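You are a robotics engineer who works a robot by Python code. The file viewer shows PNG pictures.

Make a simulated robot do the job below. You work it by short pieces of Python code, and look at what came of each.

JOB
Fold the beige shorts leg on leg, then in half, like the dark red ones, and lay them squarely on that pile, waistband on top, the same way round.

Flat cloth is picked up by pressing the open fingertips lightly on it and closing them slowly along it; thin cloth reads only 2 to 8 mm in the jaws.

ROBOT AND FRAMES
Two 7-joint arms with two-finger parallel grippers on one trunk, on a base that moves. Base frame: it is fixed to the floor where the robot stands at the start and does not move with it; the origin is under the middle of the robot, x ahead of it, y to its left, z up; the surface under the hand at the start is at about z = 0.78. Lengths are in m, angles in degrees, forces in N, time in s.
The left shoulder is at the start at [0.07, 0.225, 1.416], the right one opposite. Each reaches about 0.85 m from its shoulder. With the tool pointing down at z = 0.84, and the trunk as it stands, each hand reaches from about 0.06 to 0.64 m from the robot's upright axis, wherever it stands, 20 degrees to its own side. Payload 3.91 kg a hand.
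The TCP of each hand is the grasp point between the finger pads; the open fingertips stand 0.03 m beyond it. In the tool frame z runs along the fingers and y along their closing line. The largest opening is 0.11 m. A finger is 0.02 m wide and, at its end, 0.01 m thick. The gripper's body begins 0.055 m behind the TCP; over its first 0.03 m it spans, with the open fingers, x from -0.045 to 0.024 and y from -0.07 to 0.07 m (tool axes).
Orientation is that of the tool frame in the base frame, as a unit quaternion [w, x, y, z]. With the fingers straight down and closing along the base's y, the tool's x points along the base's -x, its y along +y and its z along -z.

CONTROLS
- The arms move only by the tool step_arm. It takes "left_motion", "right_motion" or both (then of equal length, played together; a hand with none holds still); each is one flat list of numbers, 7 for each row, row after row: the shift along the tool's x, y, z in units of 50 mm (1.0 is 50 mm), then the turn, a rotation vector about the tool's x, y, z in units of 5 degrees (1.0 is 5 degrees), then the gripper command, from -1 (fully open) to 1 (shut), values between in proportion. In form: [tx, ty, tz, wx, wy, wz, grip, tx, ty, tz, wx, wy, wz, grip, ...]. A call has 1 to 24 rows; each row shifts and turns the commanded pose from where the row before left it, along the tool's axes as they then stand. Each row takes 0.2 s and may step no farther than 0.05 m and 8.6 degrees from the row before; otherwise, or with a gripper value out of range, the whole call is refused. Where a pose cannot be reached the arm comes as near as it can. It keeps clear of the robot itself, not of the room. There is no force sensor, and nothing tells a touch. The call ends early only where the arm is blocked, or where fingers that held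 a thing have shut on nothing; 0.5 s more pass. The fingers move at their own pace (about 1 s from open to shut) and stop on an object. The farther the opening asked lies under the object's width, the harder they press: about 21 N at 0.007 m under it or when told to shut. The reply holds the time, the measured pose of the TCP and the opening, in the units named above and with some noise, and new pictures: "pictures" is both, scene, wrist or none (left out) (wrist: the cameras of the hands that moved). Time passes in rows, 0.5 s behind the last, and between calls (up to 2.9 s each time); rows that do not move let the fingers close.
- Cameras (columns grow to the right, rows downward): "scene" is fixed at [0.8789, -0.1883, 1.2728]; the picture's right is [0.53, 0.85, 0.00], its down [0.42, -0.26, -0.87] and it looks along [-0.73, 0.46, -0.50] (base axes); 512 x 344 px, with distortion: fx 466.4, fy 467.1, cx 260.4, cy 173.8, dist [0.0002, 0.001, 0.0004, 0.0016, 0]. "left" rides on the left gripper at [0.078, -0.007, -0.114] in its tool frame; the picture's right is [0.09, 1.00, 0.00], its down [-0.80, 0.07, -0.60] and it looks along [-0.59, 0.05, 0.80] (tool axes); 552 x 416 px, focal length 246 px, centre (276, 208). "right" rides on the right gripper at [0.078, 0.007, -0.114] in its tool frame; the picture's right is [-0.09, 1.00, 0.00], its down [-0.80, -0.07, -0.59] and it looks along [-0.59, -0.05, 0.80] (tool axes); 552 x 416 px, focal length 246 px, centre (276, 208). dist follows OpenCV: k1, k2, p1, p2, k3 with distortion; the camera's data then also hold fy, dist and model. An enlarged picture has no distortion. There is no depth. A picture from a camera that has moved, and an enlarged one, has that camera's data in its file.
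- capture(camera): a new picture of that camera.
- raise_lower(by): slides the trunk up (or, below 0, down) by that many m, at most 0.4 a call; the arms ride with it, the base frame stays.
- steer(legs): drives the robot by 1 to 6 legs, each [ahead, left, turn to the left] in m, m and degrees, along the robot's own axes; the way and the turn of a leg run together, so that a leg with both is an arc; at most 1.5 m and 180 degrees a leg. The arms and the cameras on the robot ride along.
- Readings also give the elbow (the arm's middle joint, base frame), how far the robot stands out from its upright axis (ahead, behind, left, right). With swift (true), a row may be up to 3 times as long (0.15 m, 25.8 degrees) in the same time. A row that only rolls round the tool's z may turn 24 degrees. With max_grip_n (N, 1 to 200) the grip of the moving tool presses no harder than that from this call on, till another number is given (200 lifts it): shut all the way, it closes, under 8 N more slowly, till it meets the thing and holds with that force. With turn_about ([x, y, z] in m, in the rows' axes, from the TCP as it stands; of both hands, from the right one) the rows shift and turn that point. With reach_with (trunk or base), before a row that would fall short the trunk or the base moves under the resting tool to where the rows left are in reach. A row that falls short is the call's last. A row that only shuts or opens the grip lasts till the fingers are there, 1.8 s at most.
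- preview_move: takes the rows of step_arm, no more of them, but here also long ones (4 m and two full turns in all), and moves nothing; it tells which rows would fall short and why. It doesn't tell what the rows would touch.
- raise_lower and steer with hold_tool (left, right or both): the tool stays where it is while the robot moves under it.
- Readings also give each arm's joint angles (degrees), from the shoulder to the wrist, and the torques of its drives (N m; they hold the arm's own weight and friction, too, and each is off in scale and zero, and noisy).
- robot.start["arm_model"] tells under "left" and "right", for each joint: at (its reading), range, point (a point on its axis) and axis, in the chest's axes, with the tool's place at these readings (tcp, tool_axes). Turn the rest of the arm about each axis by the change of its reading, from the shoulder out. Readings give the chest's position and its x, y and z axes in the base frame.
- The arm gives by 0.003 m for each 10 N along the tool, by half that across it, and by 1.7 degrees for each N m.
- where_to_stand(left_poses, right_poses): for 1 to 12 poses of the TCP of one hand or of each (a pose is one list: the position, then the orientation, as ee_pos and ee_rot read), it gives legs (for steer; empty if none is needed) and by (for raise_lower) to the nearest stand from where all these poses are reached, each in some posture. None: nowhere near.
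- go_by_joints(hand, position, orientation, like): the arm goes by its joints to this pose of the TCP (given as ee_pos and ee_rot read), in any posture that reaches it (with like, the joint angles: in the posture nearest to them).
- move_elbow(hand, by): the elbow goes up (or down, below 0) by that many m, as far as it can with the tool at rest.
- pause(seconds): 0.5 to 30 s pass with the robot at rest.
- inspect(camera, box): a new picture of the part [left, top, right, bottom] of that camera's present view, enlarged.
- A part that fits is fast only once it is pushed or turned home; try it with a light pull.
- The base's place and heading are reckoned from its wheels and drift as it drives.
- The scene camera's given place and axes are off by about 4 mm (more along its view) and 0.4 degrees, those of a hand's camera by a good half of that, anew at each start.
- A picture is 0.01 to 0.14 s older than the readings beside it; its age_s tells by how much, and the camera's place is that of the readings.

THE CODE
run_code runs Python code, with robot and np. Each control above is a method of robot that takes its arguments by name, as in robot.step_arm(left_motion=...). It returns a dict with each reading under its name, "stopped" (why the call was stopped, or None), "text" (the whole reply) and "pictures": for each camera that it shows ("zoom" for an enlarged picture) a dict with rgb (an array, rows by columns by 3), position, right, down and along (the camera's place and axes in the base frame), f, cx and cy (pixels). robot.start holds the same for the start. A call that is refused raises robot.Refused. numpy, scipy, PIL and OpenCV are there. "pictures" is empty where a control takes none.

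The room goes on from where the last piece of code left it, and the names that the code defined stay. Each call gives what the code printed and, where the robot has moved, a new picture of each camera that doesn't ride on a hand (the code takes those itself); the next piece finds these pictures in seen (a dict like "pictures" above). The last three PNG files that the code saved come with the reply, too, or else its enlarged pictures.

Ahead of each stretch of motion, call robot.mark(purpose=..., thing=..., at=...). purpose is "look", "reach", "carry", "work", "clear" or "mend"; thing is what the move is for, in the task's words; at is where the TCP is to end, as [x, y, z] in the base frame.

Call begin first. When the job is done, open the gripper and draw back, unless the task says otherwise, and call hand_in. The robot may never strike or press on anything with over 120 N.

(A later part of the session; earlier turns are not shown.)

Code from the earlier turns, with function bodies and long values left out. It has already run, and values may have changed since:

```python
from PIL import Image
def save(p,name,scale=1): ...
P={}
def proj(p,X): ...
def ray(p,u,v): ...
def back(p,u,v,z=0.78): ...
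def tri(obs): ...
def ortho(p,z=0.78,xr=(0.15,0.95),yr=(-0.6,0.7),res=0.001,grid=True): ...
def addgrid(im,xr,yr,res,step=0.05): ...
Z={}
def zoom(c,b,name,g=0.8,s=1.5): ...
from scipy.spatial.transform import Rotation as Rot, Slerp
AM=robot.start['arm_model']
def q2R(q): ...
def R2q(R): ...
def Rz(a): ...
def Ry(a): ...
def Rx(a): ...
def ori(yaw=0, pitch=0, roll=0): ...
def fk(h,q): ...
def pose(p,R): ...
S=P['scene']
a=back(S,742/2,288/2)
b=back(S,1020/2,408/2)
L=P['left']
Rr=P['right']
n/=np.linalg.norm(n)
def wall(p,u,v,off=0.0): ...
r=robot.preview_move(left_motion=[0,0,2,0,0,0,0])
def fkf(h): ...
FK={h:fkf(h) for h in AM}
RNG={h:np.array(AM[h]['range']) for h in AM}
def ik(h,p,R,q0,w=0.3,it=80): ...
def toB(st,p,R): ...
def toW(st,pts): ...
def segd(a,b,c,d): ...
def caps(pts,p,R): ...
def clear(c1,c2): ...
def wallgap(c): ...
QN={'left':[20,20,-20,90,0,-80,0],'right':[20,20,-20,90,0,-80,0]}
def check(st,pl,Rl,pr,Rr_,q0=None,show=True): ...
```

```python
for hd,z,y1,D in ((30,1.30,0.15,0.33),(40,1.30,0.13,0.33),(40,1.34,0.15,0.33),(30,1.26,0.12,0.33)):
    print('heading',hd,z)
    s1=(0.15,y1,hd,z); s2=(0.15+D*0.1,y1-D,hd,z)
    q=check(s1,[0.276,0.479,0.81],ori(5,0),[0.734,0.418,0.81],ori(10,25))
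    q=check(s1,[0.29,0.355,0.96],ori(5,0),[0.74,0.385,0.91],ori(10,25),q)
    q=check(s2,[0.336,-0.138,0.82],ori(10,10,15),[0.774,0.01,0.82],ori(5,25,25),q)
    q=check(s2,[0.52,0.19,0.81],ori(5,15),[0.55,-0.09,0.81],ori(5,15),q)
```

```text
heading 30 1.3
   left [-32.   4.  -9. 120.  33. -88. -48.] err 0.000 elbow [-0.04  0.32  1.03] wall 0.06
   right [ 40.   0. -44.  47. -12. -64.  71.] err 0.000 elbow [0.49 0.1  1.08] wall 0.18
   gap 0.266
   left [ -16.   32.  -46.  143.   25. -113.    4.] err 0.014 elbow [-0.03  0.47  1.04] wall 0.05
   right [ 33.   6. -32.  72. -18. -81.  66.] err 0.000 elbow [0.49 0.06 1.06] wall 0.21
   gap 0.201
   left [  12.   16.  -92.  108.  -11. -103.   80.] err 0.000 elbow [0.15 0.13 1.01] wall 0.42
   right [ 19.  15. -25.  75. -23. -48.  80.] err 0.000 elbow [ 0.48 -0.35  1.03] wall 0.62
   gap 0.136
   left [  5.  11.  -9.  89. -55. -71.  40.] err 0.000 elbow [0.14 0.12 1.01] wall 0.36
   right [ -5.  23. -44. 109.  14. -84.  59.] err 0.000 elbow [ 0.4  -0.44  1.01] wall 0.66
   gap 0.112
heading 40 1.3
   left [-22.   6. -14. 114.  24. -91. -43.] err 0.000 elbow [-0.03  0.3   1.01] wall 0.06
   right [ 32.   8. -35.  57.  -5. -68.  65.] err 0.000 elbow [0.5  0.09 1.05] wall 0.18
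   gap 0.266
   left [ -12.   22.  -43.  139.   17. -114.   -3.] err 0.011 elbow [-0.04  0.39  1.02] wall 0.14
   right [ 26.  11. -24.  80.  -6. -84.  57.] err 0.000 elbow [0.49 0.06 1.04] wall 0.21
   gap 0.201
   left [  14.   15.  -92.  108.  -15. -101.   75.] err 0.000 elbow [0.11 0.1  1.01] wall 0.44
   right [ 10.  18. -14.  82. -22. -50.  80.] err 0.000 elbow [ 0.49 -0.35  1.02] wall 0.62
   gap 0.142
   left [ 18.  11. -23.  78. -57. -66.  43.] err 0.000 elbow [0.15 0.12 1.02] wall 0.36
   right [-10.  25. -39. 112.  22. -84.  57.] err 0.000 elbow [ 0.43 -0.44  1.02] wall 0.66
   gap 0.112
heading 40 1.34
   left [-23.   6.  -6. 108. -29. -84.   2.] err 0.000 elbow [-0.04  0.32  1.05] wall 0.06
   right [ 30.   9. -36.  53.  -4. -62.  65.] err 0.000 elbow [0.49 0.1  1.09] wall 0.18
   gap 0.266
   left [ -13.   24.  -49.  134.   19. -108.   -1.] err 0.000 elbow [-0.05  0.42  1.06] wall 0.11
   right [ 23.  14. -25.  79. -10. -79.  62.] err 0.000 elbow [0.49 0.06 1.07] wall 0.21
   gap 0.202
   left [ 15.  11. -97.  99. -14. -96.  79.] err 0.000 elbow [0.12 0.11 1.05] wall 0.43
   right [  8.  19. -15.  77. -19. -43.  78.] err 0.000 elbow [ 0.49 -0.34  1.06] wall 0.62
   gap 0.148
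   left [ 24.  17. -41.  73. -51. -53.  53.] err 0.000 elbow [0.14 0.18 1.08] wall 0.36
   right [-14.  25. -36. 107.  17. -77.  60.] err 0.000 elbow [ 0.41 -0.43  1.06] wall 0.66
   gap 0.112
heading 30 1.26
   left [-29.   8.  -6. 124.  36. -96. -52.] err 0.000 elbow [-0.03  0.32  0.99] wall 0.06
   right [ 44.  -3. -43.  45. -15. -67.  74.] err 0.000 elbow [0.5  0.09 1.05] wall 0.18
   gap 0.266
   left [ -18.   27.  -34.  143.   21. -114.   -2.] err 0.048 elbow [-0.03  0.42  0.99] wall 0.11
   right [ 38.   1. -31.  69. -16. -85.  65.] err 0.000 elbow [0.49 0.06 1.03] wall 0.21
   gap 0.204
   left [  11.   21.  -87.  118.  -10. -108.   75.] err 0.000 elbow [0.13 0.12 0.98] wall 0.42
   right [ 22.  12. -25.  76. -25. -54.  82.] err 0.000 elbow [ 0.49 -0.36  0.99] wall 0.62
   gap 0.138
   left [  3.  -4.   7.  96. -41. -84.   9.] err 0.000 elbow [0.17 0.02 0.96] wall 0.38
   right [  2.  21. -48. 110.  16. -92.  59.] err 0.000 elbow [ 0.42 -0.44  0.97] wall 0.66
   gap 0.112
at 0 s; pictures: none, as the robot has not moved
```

```python
WA,WN=a.copy(),n.copy()
def wallgap(c): return min(min(((x-WA)@WN+0.04-r) for x in (p1,p2)) for p1,p2,r in c)
ST=dict(robot.start)
def upd(r,show=True):
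    for k,v in r.items():
        if k not in('pictures',): ST[k]=v
    if show:
        print('t',r.get('time'),'stopped',r.get('stopped'))
        for h in('left','right'):
            R=q2R(ST[h+'_ee_rot'])
            print(' ',h,np.round(ST[h+'_ee_pos'],4),'z',R[:,2].round(2),'y',R[:,1].round(2),'gap',ST[h+'_finger_gap'],'elbow',ST[h+'_elbow'],'q',ST[h+'_joint angles'])
        print('  base',ST['robot x, y, heading'],'chest',ST['chest position'])
    return r
def cur(h): return np.array(ST[h+'_ee_pos'],float),q2R(ST[h+'_ee_rot'])
def gcmd(g): return float(np.clip(1-2*g/0.11,-1,1))
def rows(start,seq):
    p,R=start; out=[]
    for p2,R2,g in seq:
        t=R.T@(np.array(p2)-p)/0.05; w=np.degrees(Rot.from_matrix(R.T@R2).as_rotvec())/5
        out+= [float(v) for v in (*t,*w,gcmd(g))]; p,R=np.array(p2,float),R2
    return out
from scipy.interpolate import PchipInterpolator
def spline(keys,N,ease=True):
    # keys: (t in 0..1,p,R,g); gives N poses
    ts=[k[0] for k in keys]; f=PchipInterpolator(ts,np.array([k[1] for k in keys],float)); sl=Slerp(ts,Rot.from_matrix(np.array([k[2] for k in keys])))
    u=np.arange(1,N+1)/N
    if ease: u=0.5*u+0.5*(3*u**2-2*u**3)
    u=np.clip(u,0,1)
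    return [(f(s),sl(s).as_matrix(),float(np.interp(s,ts,[k[3] for k in keys]))) for s in u]
def maxstep(m):
    m=np.array(m).reshape(-1,7); return round(np.linalg.norm(m[:,:3],axis=1).max()*0.05,3),round(np.linalg.norm(m[:,3:6],axis=1).max()*5,1)
def leg_to(x,y,hd):
    bx,by,bh=ST['robot x, y, heading']; th=hd-bh
    d=(Rz(bh+th/2).T@[x-bx,y-by,0])[:2]/np.sinc(th/2/180)
    return [float(d[0]),float(d[1]),float(th)]
S1=(0.15,0.14,40,1.34)
pb,Rb=toB(S1,[0.285,0.44,0.95],ori(5,0))
qL,e,pts=ik('left',pb,Rb,[-20,15,-25,120,10,-90,-20]); print(qL.round(0),e,pb)
q0=np.array(ST['left_joint angles']); s0=(0.002,0.0,0,1.419)
pr,Rr_,ptr,_=FK['right'](ST['right_joint angles']); cr=caps(toW(s0,ptr),toW(s0,pr),Rr_)
for s in np.linspace(0,1,9):
    p,R,pts,_=FK['left'](q0+s*(qL-q0)); c=caps(toW(s0,pts),toW(s0,p),R)
    print(toW(s0,p).round(2),R[:,2].round(2),toW(s0,pts)[3].round(2),'wall %.2f'%wallgap(c),'gap %.2f'%clear(c,cr))
print(leg_to(*S1[:3]))
print(robot.where_to_stand(left_poses=[pose([0.276,0.479,0.81],ori(5))],right_poses=[pose([0.734,0.418,0.81],ori(10,25))])['text'])
```

```text
[ -18.   18.  -28.  131.   24. -107.  -26.] 2.0836941423997731e-16 [ 0.29625228  0.14303701 -0.39      ]
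[0.37 0.35 1.03] [ 0.  0. -1.] [0.15 0.51 1.39] wall 0.04 gap 0.23
[0.41 0.27 1.01] [ 0.22 -0.06 -0.97] [0.18 0.5  1.36] wall 0.06 gap 0.16
[0.44 0.18 1.02] [ 0.41 -0.16 -0.9 ] [0.19 0.48 1.32] wall 0.08 gap 0.09
[0.45 0.11 1.03] [ 0.55 -0.22 -0.81] [0.19 0.46 1.27] wall 0.10 gap 0.03
[0.45 0.08 1.06] [ 0.64 -0.2  -0.74] [0.17 0.43 1.23] wall 0.12 gap -0.01
[0.44 0.07 1.07] [ 0.65 -0.1  -0.75] [0.14 0.4  1.19] wall 0.14 gap -0.03
[0.42 0.09 1.07] [ 0.55  0.01 -0.84] [0.1  0.37 1.16] wall 0.17 gap -0.02
[0.37 0.12 1.05] [ 0.32  0.06 -0.95] [0.05 0.34 1.14] wall 0.19 gap 0.01
[0.3  0.14 1.03] [ 0.  0. -1.] [-0.01  0.31  1.14] wall 0.22 gap 0.06
[0.19147192436889326, 0.08442752603283304, 40.0]
legs: [[0.15, 0.225, 0.0], [0.0, 0.0, 30.0]]
by: -0.2
at 0 s; pictures: scene
```

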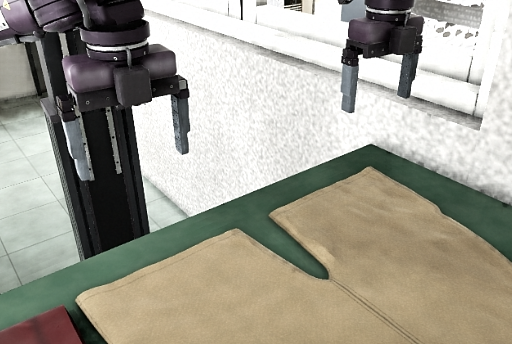

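```python
def pre(S_,p,R):
    pb,Rb=toB(S_,p,R); b=ST['robot x, y, heading']; return Rz(b[2])@pb+[b[0],b[1],ST['chest position'][2]],Rz(b[2])@Rb
pl,Rl=pre(S1,[0.29,0.45,0.94],ori(5,0)); pr,Rr_=pre(S1,[0.67,0.38,0.99],ori(10,25))
N=8
ml=rows(cur('left'),spline([(0,*cur('left'),0.11),(1,pl,Rl,0.06)],N))
mr=rows(cur('right'),spline([(0,*cur('right'),0.11),(1,pr,Rr_,0.06)],N))
print(pl,pr,maxstep(ml),maxstep(mr))
pv=robot.preview_move(left_motion=ml,right_motion=mr); print(pv['text'])
if pv['text'].startswith('every'):
    robot.mark(purpose='reach',thing='left side seam of the beige shorts',at=[0.29,0.45,0.94])
    r=upd(robot.step_arm(left_motion=ml,right_motion=mr,pictures='wrist'))
    P1=r['pictures']
    for c in P1: Image.fromarray(ortho(P1[c],0.785,xr=(0.2,1.0),yr=(-0.7,0.6))).save('o_'+c+'.png')
    save(P1['right'],'right.png',2)
```

```text
[0.30851038 0.14558351 1.0188    ] [ 0.55461214 -0.15229889  1.0688    ] (np.float64(0.033), np.float64(5.4)) (np.float64(0.033), np.float64(6.0))
every row is in reach
t 2.9 stopped None
  left [0.3074 0.144  1.0183] z [-0.  0. -1.] y [0.57 0.82 0.  ] gap 0.0603 elbow [0.296, 0.417, 1.366] q [79.3, 43.2, -109.5, 125.1, -72.1, -21.8, 134.8]
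  right [ 0.5536 -0.1533  1.0675] z [ 0.36 -0.21 -0.91] y [ 0.5   0.87 -0.  ] gap 0.0599 elbow [0.182, -0.292, 1.145] q [19.1, 14.8, -30.9, 99.1, 8.3, -95.4, 50.8]
  base [0.002, -0.0019, -0.0] chest [0.0051, 0.0005, 1.4186]
at 3 s; pictures: scene, o_right.png, o_left.png, right.png
```

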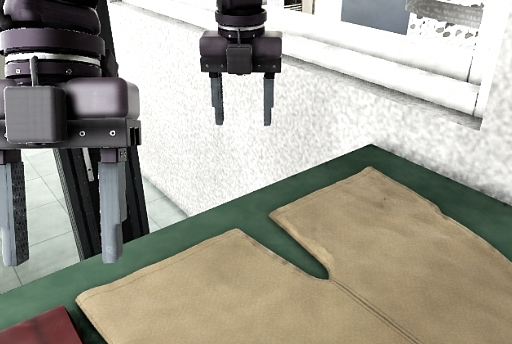

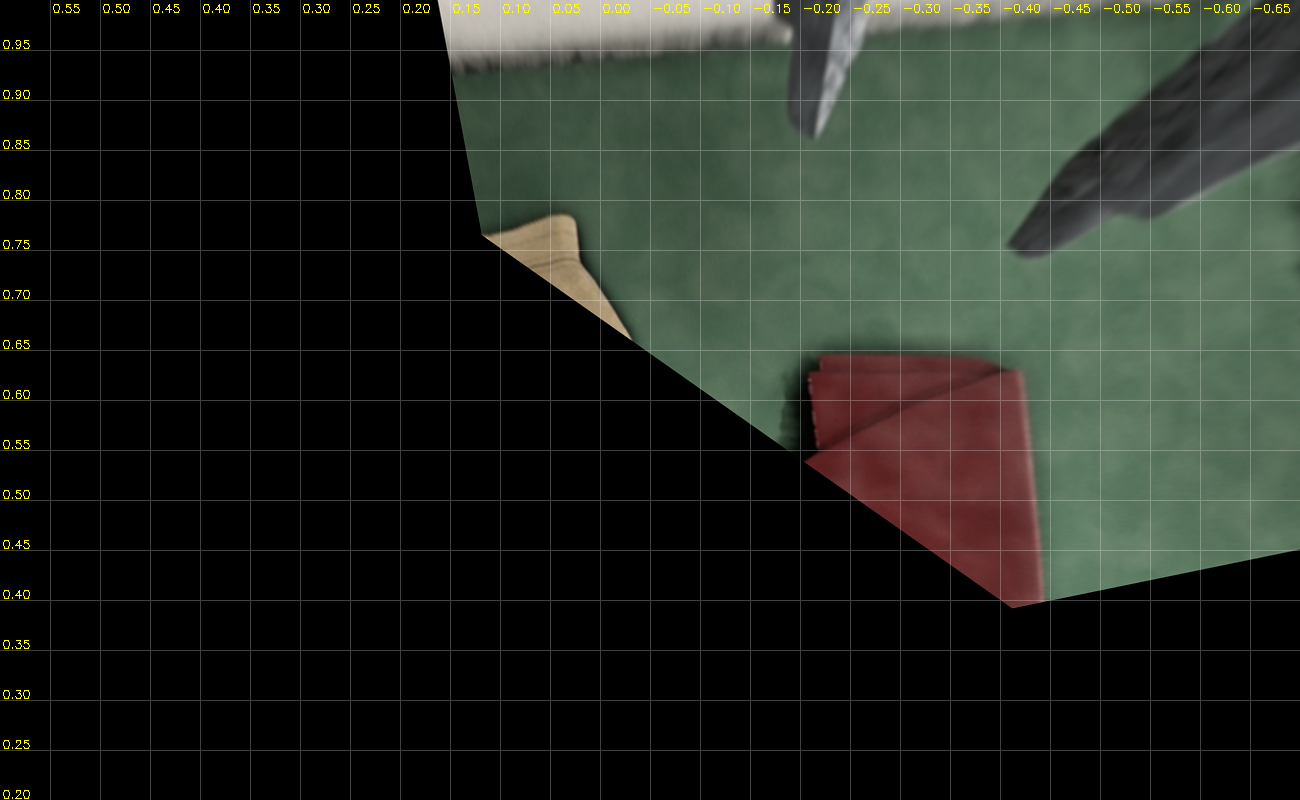

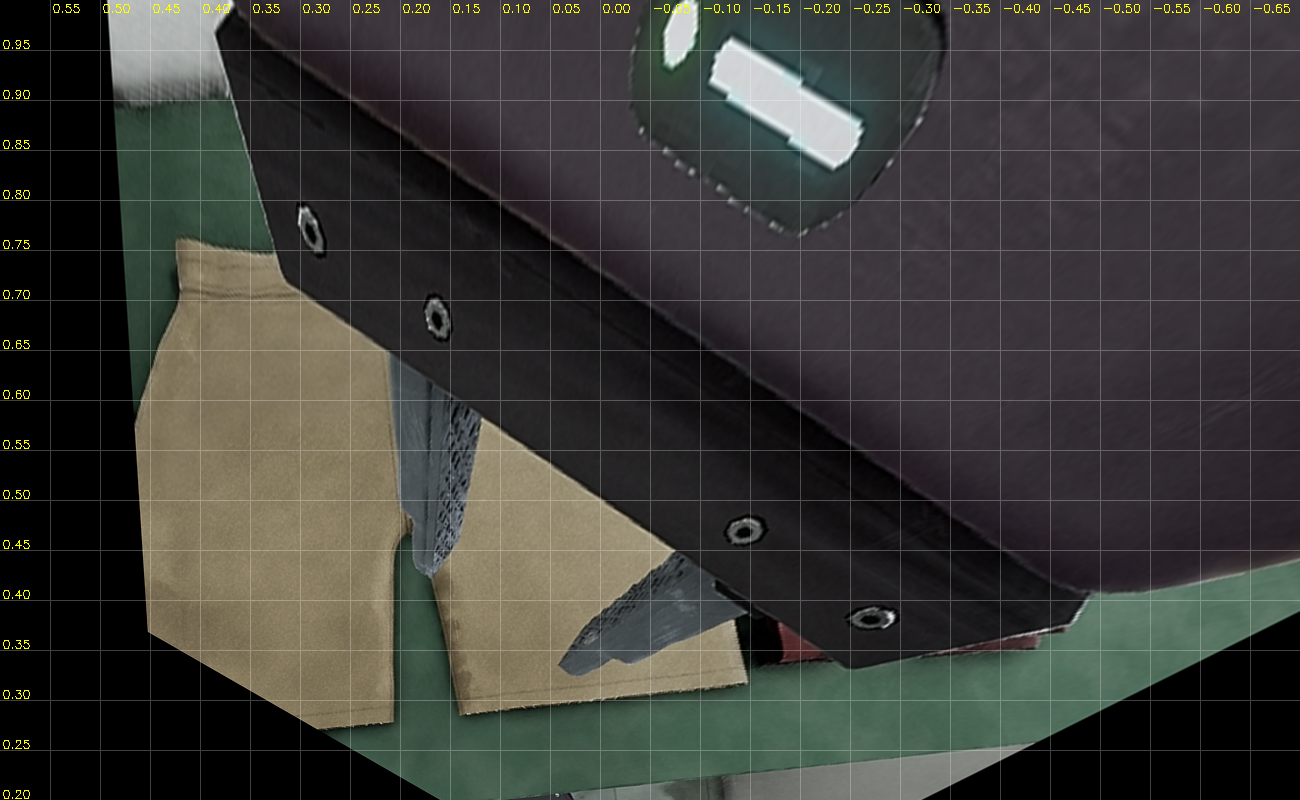

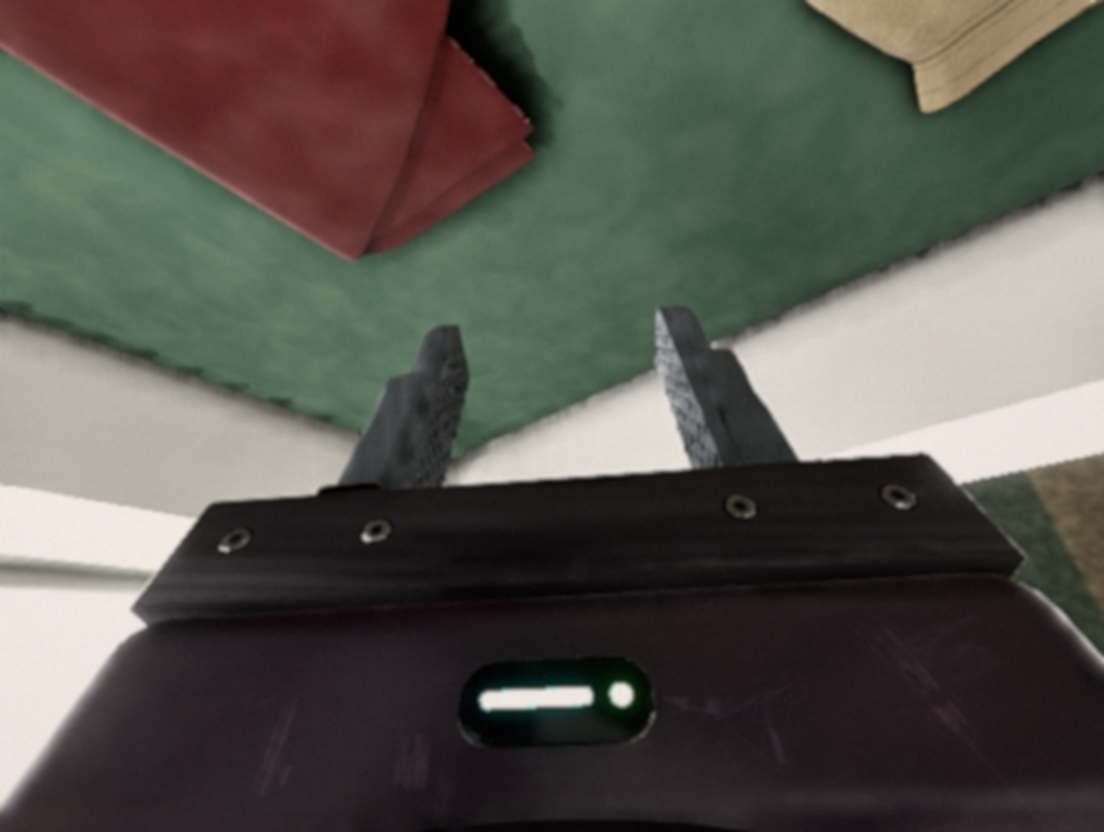

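```python
Z['g']=zoom('right',[120,0,290,140],'zg',0.7,1.5)
robot.mark(purpose='reach',thing='left side seam of the beige shorts',at=[0.29,0.45,0.94])
r=upd(robot.move_elbow(hand='left',by=-0.24))
print(r['text'])
```

```text
t 3.9 stopped None
  left [0.3078 0.1443 1.018 ] z [-0.  0. -1.] y [0.57 0.82 0.  ] gap 0.0603 elbow [0.268, 0.426, 1.312] q [62.0, 45.7, -90.3, 123.5, -83.5, -27.6, 131.3]
  right [ 0.5536 -0.1532  1.0675] z [ 0.36 -0.21 -0.91] y [ 0.5   0.87 -0.  ] gap 0.0599 elbow [0.182, -0.292, 1.146] q [19.0, 14.8, -31.0, 99.0, 8.3, -95.2, 50.8]
  base [0.002, -0.0019, -0.0] chest [0.005, 0.0007, 1.4196]
time: 3.9
left_ee_pos: [0.3078, 0.1443, 1.018]
left_ee_rot: [-0.002, 0.301, 0.954, 0.001]
left_finger_gap: 0.0603
left_joint angles: [62.0, 45.7, -90.3, 123.5, -83.5, -27.6, 131.3]
left_joint torques: [11.84, 1.09, 6.11, 3.38, 0.16, -0.07, 0.04]
left_elbow: [0.268, 0.426, 1.312]
left hand out of reach, approached as far as the arm can: row 1
right_ee_pos: [0.5536, -0.1532, 1.0675]
right_ee_rot: [0.208, 0.251, 0.944, -0.057]
right_finger_gap: 0.0599
right_joint angles: [19.0, 14.8, -31.0, 99.0, 8.3, -95.2, 50.8]
right_joint torques: [12.34, -0.71, 3.24, 6.24, 0.43, 0.24, 0.13]
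right_elbow: [0.182, -0.292, 1.146]
trunk travel left (down, up): [-0.911, 0.029]
robot x, y, heading: [0.002, -0.0019, -0.0]
stands out: [0.59, 0.26, 0.49, 0.36]
chest position: [0.005, 0.0007, 1.4196]
chest axes: [[1.0, 0.0, -0.0035], [0.0, 1.0, -0.0005], [0.0035, 0.0005, 1.0]]
at 4 s; pictures: scene, zg.png
```

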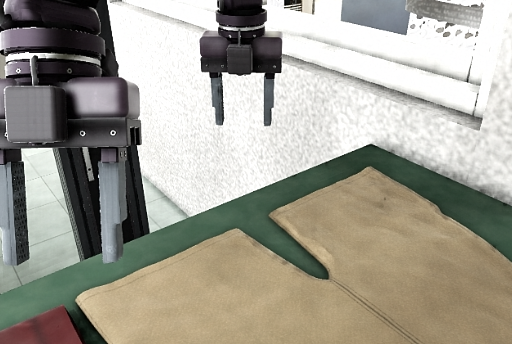

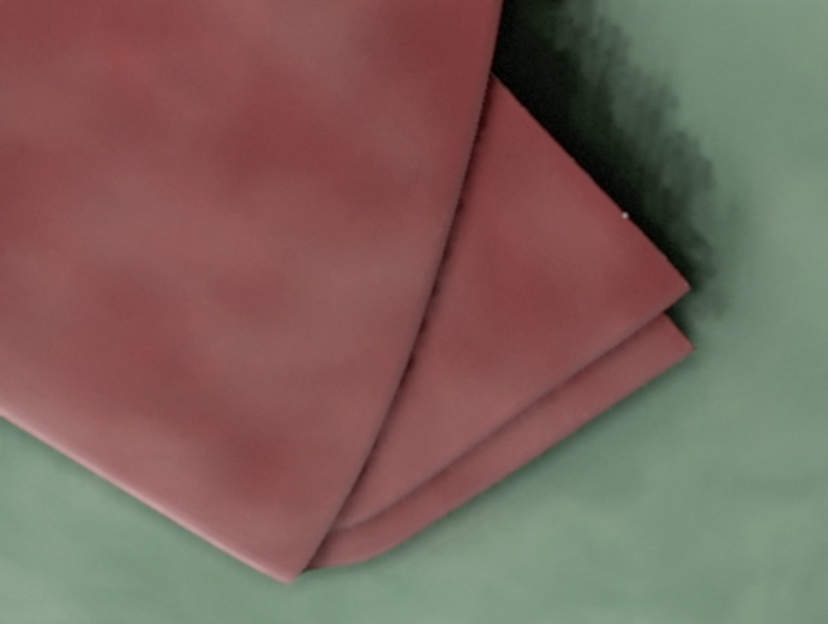

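```python
def jcheck(h,q1):
    o='right' if h=='left' else 'left'
    q0=np.array(ST[h+'_joint angles']); b=ST['robot x, y, heading']; s0=(b[0],b[1],b[2],ST['chest position'][2])
    pr,Rr_,ptr,_=FK[o](ST[o+'_joint angles']); cr=caps(toW(s0,ptr),toW(s0,pr),Rz(b[2])@Rr_)
    for s in np.linspace(0,1,9):
        p,R,pts,_=FK[h](q0+s*(q1-q0)); c=caps(toW(s0,pts),toW(s0,p),Rz(b[2])@R)
        print(toW(s0,p).round(2),R[:,2].round(2),toW(s0,pts)[3].round(2),'wall %.2f'%wallgap(c),'gap %.2f'%clear(c,cr))
pb,Rb=toB(S1,[0.28,0.465,0.90],ori(5,0))
qL,e,pts=ik('left',pb,Rb,[-20,15,-25,120,10,-90,-20]); print(qL.round(0),e,pb)
jcheck('left',qL)
check(S1,[0.28,0.465,0.90],ori(5,0),[0.67,0.38,0.99],ori(10,25),{'left':qL,'right':ST['right_joint angles']})
```

```text
[-21.  14. -23. 123.  29. -99. -38.] 3.4589592322215853e-16 [ 0.30849175  0.16540205 -0.44      ]
[0.3  0.14 1.02] [ 0.  0. -1.] [0.27 0.42 1.31] wall 0.14 gap 0.19
[0.32 0.05 1.02] [ 0.14 -0.27 -0.95] [0.26 0.41 1.27] wall 0.16 gap 0.14
[ 0.34 -0.02  1.05] [ 0.29 -0.45 -0.85] [0.24 0.39 1.24] wall 0.17 gap 0.09
[ 0.37 -0.06  1.08] [ 0.44 -0.5  -0.75] [0.21 0.37 1.2 ] wall 0.18 gap 0.04
[ 0.41 -0.05  1.1 ] [ 0.57 -0.42 -0.7 ] [0.17 0.36 1.17] wall 0.19 gap 0.01
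[ 0.43 -0.01  1.09] [ 0.61 -0.27 -0.75] [0.13 0.34 1.15] wall 0.21 gap 0.04
[0.42 0.05 1.06] [ 0.51 -0.11 -0.85] [0.08 0.32 1.13] wall 0.22 gap 0.08
[0.38 0.11 1.02] [ 0.29  0.   -0.96] [0.03 0.31 1.13] wall 0.23 gap 0.14
[0.31 0.16 0.98] [ 0. -0. -1.] [-0.02  0.29  1.14] wall 0.24 gap 0.21
   left [-21.  14. -23. 123.  29. -99. -38.] err 0.000 elbow [-0.05  0.35  1.06] wall 0.08
   right [ 21.  15. -34.  97.  16. -96.  46.] err 0.000 elbow [0.48 0.04 1.07] wall 0.21
   gap 0.209
at 4 s; pictures: none, as the robot has not moved
```

```python
def manifold(h,p,R,q0,n=40,step=0.12,sgn=1):
    q=np.array(q0,float); out=[]; prev=None
    for k in range(n):
        for _ in range(25):
            pp,RR,pts,ax=FK[h](q); e=np.r_[p-pp,0.2*Rot.from_matrix(R@RR.T).as_rotvec()]
            J=np.vstack([np.cross(ax,pp-pts).T,0.2*ax.T]); d=J.T@np.linalg.solve(J@J.T+1e-5*np.eye(6),e); d*=min(1,0.2/max(1e-9,np.abs(d).max())); q+=np.degrees(d)
        out.append((q.copy(),pts[3])); v=np.linalg.svd(J)[2][-1]
        if prev is None: v=v*np.sign(v[0])*sgn
        elif v@prev<0: v=-v
        prev=v; q+=np.degrees(v*step)
    return out
def swing(h,q1):
    q0=np.array(ST[h+'_joint angles']); ps=np.array([FK[h](q0+s*(q1-q0))[0] for s in np.linspace(0,1,15)])
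    return max(segd(p,p,ps[0],ps[-1]) for p in ps)
for pit,roll,z in ((0,0,0.88),(15,0,0.88)):
    pb,Rb=toB(S1,[0.28,0.465,z],ori(5,pit,roll)); print(pit,roll,z)
    q,e,_=ik('left',pb,Rb,qL)
    for q,el in manifold('left',pb,Rb,q,n=24,step=0.2):
        ok=np.all((q>RNG['left'][:,0])&(q<RNG['left'][:,1]))
        print(q.round(0),toW(S1,el).round(2),ok,'swing %.2f'%swing('left',q))
```

```text
0 0 0.88
[-21.  13. -22. 120.  31. -96. -40.] [-0.05  0.34  1.06] True swing 0.24
[-20.  15. -26. 119.  40. -97. -45.] [-0.05  0.35  1.06] True swing 0.23
[-17.  17. -29. 118.  49. -97. -51.] [-0.05  0.37  1.06] True swing 0.23
[-15.  19. -33. 117.  58. -99. -56.] [-0.04  0.38  1.06] True swing 0.23
[ -12.   21.  -36.  116.   66. -100.  -61.] [-0.04  0.4   1.06] True swing 0.23
[  -8.   23.  -41.  115.   75. -102.  -65.] [-0.03  0.42  1.06] True swing 0.23
[  -4.   26.  -46.  114.   83. -105.  -68.] [-0.02  0.44  1.06] True swing 0.23
[   0.   28.  -51.  113.   90. -108.  -71.] [-0.01  0.46  1.07] False swing 0.22
[   5.   31.  -57.  111.   97. -111.  -72.] [-0.01  0.48  1.07] False swing 0.22
[  11.   33.  -64.  110.  103. -115.  -73.] [0.   0.5  1.08] False swing 0.21
[  16.   35.  -71.  109.  108. -118.  -73.] [0.02 0.52 1.09] False swing 0.21
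[  22.   37.  -78.  108.  113. -122.  -72.] [0.03 0.54 1.11] False swing 0.21
[  28.   38.  -86.  108.  117. -125.  -71.] [0.04 0.56 1.12] False swing 0.21
[  35.   38.  -94.  107.  122. -129.  -70.] [0.06 0.57 1.13] False swing 0.20
[  41.   37. -102.  106.  126. -132.  -68.] [0.07 0.58 1.15] False swing 0.20
[  47.   36. -109.  105.  129. -136.  -66.] [0.09 0.59 1.16] False swing 0.20
[  53.   34. -117.  105.  133. -139.  -64.] [0.11 0.6  1.17] False swing 0.20
[  58.   32. -125.  104.  137. -143.  -61.] [0.13 0.6  1.19] False swing 0.20
[  63.   29. -132.  103.  142. -146.  -58.] [0.15 0.6  1.2 ] False swing 0.20
[  68.   25. -139.  103.  146. -149.  -54.] [0.18 0.6  1.22] False swing 0.20
[  72.   20. -146.  102.  151. -153.  -50.] [0.2  0.6  1.23] False swing 0.20
[  75.   15. -153.  101.  155. -155.  -46.] [0.23 0.59 1.25] False swing 0.19
[  78.   10. -159.  101.  160. -158.  -41.] [0.25 0.57 1.26] False swing 0.19
[  80.    4. -165.  100.  166. -160.  -36.] [0.27 0.55 1.27] False swing 0.19
15 0 0.88
[-30.  -3.   7. 123. -54. -76.  13.] [-0.04  0.26  1.07] True swing 0.23
[-28.   0.   7. 122. -61. -75.  21.] [-0.04  0.28  1.06] True swing 0.21
[-27.   4.   5. 122. -66. -73.  30.] [-0.05  0.3   1.06] True swing 0.19
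[-25.   9.   3. 121. -70. -71.  38.] [-0.06  0.32  1.06] True swing 0.17
[-23.  16.  -1. 121. -71. -68.  46.] [-0.07  0.35  1.06] True swing 0.15
[-21.  22.  -5. 121. -71. -65.  53.] [-0.08  0.39  1.07] True swing 0.13
[-19.  29. -10. 121. -70. -62.  59.] [-0.09  0.42  1.08] True swing 0.11
[-16.  36. -16. 122. -68. -58.  65.] [-0.09  0.45  1.1 ] True swing 0.09
[-12.  42. -22. 122. -65. -55.  70.] [-0.09  0.48  1.11] True swing 0.07
[ -7.  47. -28. 122. -62. -53.  74.] [-0.09  0.51  1.13] True swing 0.06
[ -2.  52. -36. 122. -60. -50.  78.] [-0.08  0.54  1.14] True swing 0.05
[  5.  55. -43. 123. -57. -48.  81.] [-0.07  0.56  1.16] True swing 0.04
[ 11.  58. -51. 123. -55. -47.  84.] [-0.07  0.57  1.17] True swing 0.04
[ 18.  60. -59. 123. -53. -45.  87.] [-0.06  0.59  1.18] True swing 0.03
[ 25.  61. -67. 123. -51. -44.  89.] [-0.05  0.6   1.2 ] True swing 0.03
[ 33.  62. -76. 123. -49. -43.  91.] [-0.04  0.61  1.21] True swing 0.02
[ 40.  63. -84. 124. -47. -42.  94.] [-0.03  0.62  1.22] True swing 0.02
[ 47.  62. -92. 124. -45. -41.  96.] [-0.02  0.62  1.23] True swing 0.02
[  54.   62. -100.  124.  -43.  -40.   98.] [-0.01  0.63  1.24] True swing 0.01
[  62.   61. -109.  124.  -41.  -39.  100.] [0.   0.64 1.26] True swing 0.01
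[  69.   59. -117.  124.  -38.  -37.  103.] [0.02 0.64 1.27] True swing 0.01
[  76.   56. -125.  124.  -36.  -36.  105.] [0.03 0.65 1.28] True swing 0.01
[  82.   53. -132.  125.  -33.  -35.  108.] [0.05 0.65 1.3 ] True swing 0.02
[  88.   49. -140.  125.  -29.  -34.  112.] [0.08 0.65 1.32] True swing 0.02
at 4 s; pictures: none, as the robot has not moved
```

```python
pl,Rl=pre(S1,[0.275,0.465,0.885],ori(5,15))
qL=np.array([-23.,16,-1,121,-71,-68,46])
jcheck('left',qL)
robot.mark(purpose='reach',thing='left hem corner of the beige shorts',at=[0.275,0.465,0.885])
r=upd(robot.go_by_joints(hand='left',position=[float(v) for v in pl],orientation=R2q(Rl),like=[float(v) for v in qL]))
print(r['stands out'])
```

```text
[0.3  0.14 1.02] [ 0.  0. -1.] [0.27 0.42 1.31] wall 0.14 gap 0.19
[0.3  0.08 1.02] [ 0.05 -0.14 -0.99] [0.26 0.41 1.27] wall 0.15 gap 0.16
[0.31 0.04 1.03] [ 0.09 -0.28 -0.96] [0.24 0.39 1.24] wall 0.17 gap 0.14
[0.32 0.01 1.04] [ 0.14 -0.38 -0.92] [0.21 0.38 1.2 ] wall 0.18 gap 0.12
[ 0.33 -0.    1.05] [ 0.2  -0.43 -0.88] [0.17 0.36 1.17] wall 0.19 gap 0.11
[0.35 0.01 1.05] [ 0.26 -0.43 -0.86] [0.13 0.35 1.15] wall 0.20 gap 0.11
[0.36 0.05 1.03] [ 0.29 -0.38 -0.88] [0.08 0.33 1.14] wall 0.21 gap 0.13
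[0.35 0.1  1.  ] [ 0.29 -0.28 -0.92] [0.03 0.32 1.14] wall 0.21 gap 0.17
[0.31 0.16 0.96] [ 0.22 -0.15 -0.96] [-0.03  0.3   1.14] wall 0.22 gap 0.24
t 8.1 stopped None
  left [0.3064 0.1665 0.9646] z [ 0.21 -0.15 -0.97] y [0.57 0.82 0.  ] gap 0.0603 elbow [-0.034, 0.306, 1.145] q [-24.9, 15.8, -0.5, 123.1, -71.7, -68.3, 46.9]
  right [ 0.5536 -0.1534  1.0675] z [ 0.36 -0.21 -0.91] y [ 0.5   0.87 -0.  ] gap 0.0599 elbow [0.183, -0.291, 1.1451] q [19.2, 14.7, -30.9, 98.8, 8.3, -95.3, 50.7]
  base [0.002, -0.0019, -0.0] chest [0.0037, 0.0004, 1.4184]
[0.59, 0.26, 0.37, 0.36]
at 8 s; pictures: scene
```

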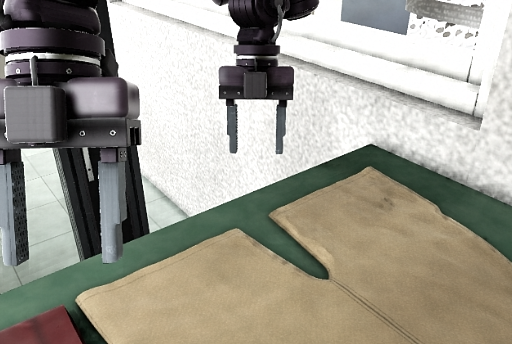

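```python
robot.mark(purpose='reach',thing='left side seam of the beige shorts',at=[0.275,0.465,0.885])
r=upd(robot.steer(legs=[leg_to(*S1[:3])]))
if not r['stopped']:
    r=upd(robot.raise_lower(by=-0.08))
P2={c:robot.capture(camera=c)['pictures'][c] for c in('left','right','scene')}
save(P2['left'],'left.png',2); save(P2['right'],'right.png',2)
Image.fromarray(np.vstack([ortho(P2['right'],0.785,xr=(0.6,0.9),yr=(0.0,0.65),res=0.0005),ortho(P2['left'],0.785,xr=(0.15,0.45),yr=(0.0,0.65),res=0.0005)])).save('o.png')
```

```text
t 11.0 stopped None
  left [0.2822 0.4653 0.9646] z [ 0.26  0.02 -0.97] y [-0.08  1.    0.  ] gap 0.0603 elbow [-0.07, 0.357, 1.145] q [-24.9, 15.8, -0.5, 123.1, -71.7, -68.3, 47.0]
  right [0.6762 0.3746 1.0677] z [ 0.42  0.07 -0.91] y [-0.16  0.99 -0.  ] gap 0.0599 elbow [0.477, 0.032, 1.145] q [19.2, 14.7, -30.9, 98.9, 8.3, -95.3, 50.7]
  base [0.1486, 0.1421, 39.3] chest [0.1534, 0.1449, 1.4184]
t 12.5 stopped None
  left [0.282  0.4653 0.8852] z [ 0.26  0.02 -0.97] y [-0.08  1.   -0.  ] gap 0.0603 elbow [-0.069, 0.357, 1.065] q [-25.0, 15.7, -0.3, 123.1, -71.7, -68.3, 46.8]
  right [0.6763 0.3742 0.9882] z [ 0.42  0.07 -0.91] y [-0.16  0.99 -0.  ] gap 0.0599 elbow [0.477, 0.033, 1.065] q [19.3, 14.7, -30.8, 98.8, 8.2, -95.3, 50.7]
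  base [0.1486, 0.1422, 39.3] chest [0.1532, 0.1442, 1.3384]
at 13 s; pictures: scene, left.png, right.png, o.png
```

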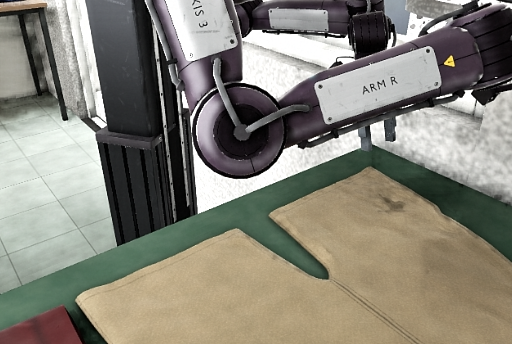

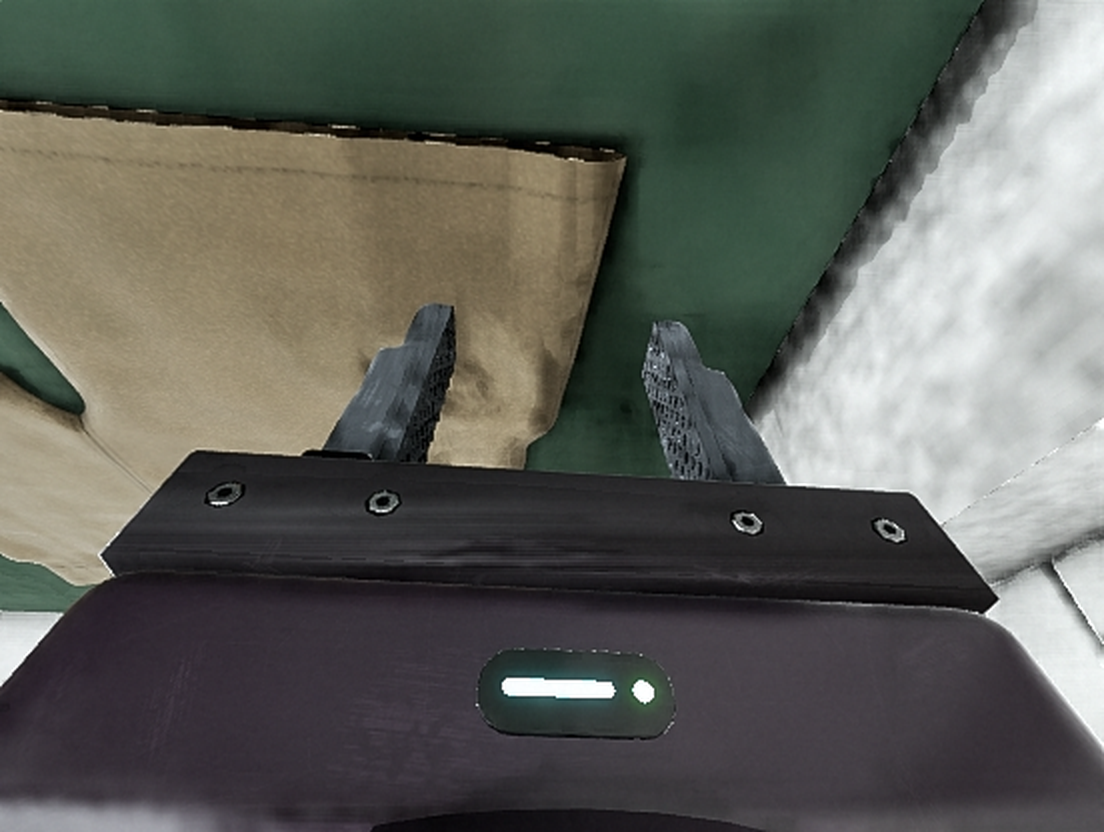

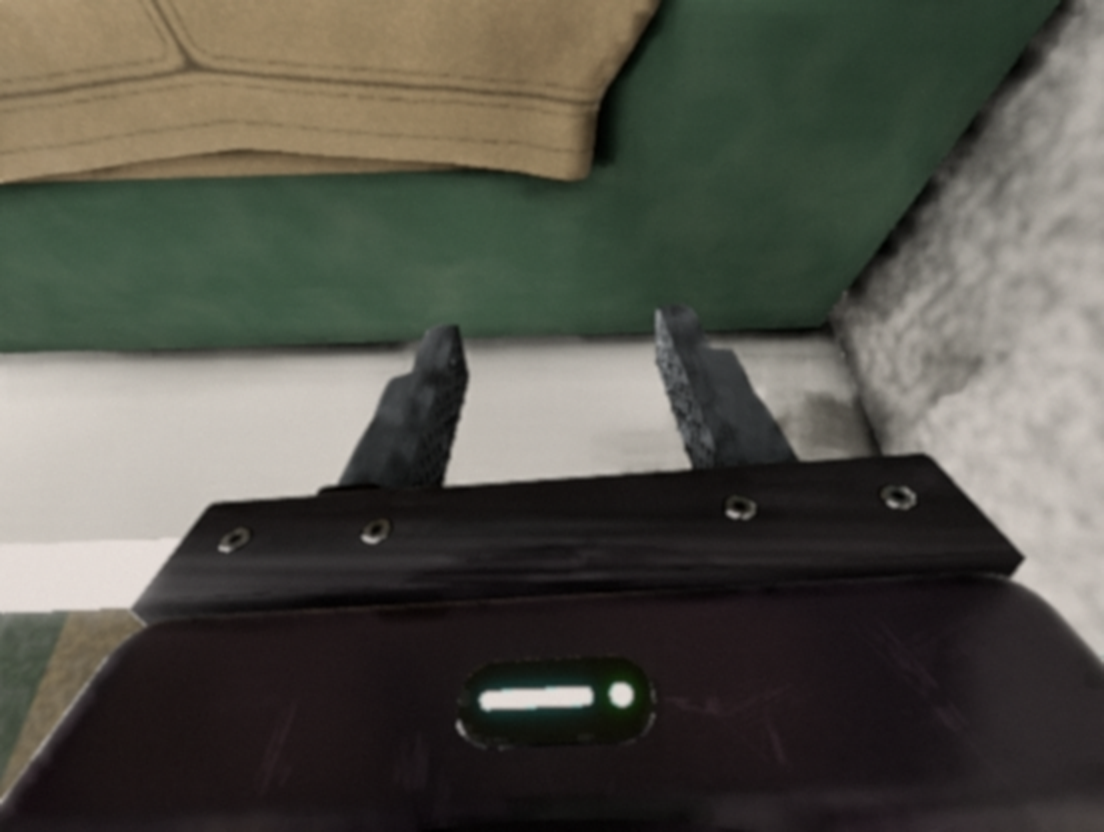

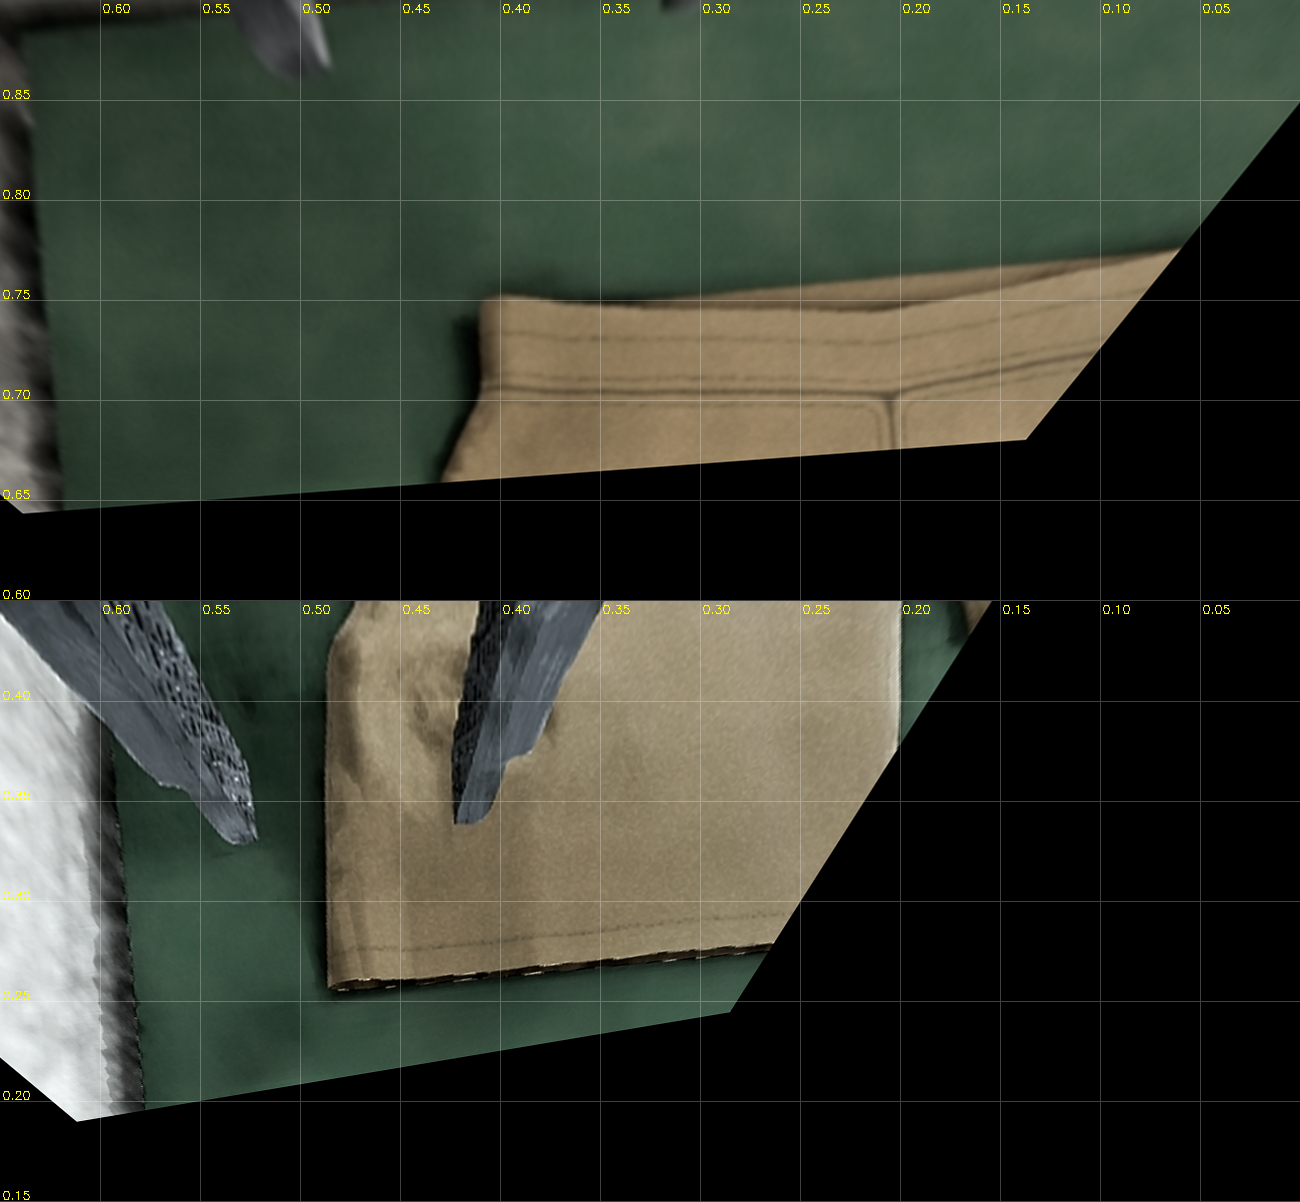

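```python
def tip2tcp(t,R): return np.array(t,float)-0.03*R[:,2]
def tip(h):
    p,R=cur(h); return p+0.03*R[:,2]
def move(kl=None,kr=None,N=8,pics='wrist',ease=True,go=True,start=None,**kw):
    args={}
    for h,k in(('left',kl),('right',kr)):
        if k is None: continue
        s=(start or {}).get(h) or cur(h)
        keys=[(0,s[0],s[1],GR[h])]+list(k)
        args[h+'_motion']=rows(s,spline(keys,N,ease))
    print({k:tuple(map(float,maxstep(v))) for k,v in args.items()})
    pv=robot.preview_move(**args)
    if not pv['text'].startswith('every') or not go:
        print(pv['text']); return None
    r=upd(robot.step_arm(pictures=pics,**args,**kw))
    for h,k in(('left',kl),('right',kr)):
        if k is not None: GR[h]=k[-1][3]; CMD[h]=(np.array(k[-1][1],float),k[-1][2])
    extra=[l for l in r['text'].split('\n') if 'reach' in l or 'block' in l or 'shut' in l]
    if extra: print(extra)
    return r
GR={'left':0.06,'right':0.06}; CMD={}
RL=ori(3,12); RR=ori(7,22)
robot.mark(purpose='reach',thing='left hem corner and left waist corner of the beige shorts',at=[0.275,0.474,0.81])
r=move([(1,tip2tcp([0.28,0.474,0.815],RL),RL,0.052)],[(1,tip2tcp([0.728,0.397,0.815],RR),RR,0.052)],N=7)
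if r:
    P3=r['pictures']; save(P3['left'],'left.png',2); save(P3['right'],'right.png',2)
    Image.fromarray(np.vstack([ortho(P3['right'],0.785,xr=(0.6,0.9),yr=(0.0,0.65),res=0.0005),ortho(P3['left'],0.785,xr=(0.15,0.45),yr=(0.0,0.65),res=0.0005)])).save('o.png')
```

```text
{'left_motion': (0.008, 0.6), 'right_motion': (0.027, 0.7)}
t 14.8 stopped None
  left [0.2736 0.4737 0.8436] z [ 0.21  0.01 -0.98] y [-0.05  1.   -0.  ] gap 0.0514 elbow [-0.083, 0.384, 1.073] q [-24.4, 21.9, -5.6, 116.4, -59.5, -65.0, 39.1]
  right [0.7167 0.3958 0.8419] z [ 0.37  0.05 -0.93] y [-0.13  0.99  0.  ] gap 0.051 elbow [0.465, 0.076, 1.067] q [22.7, 6.6, -28.2, 66.9, 7.6, -72.3, 50.6]
  base [0.1486, 0.1421, 39.3] chest [0.1533, 0.1448, 1.3384]
at 15 s; pictures: scene, left.png, right.png, o.png
```

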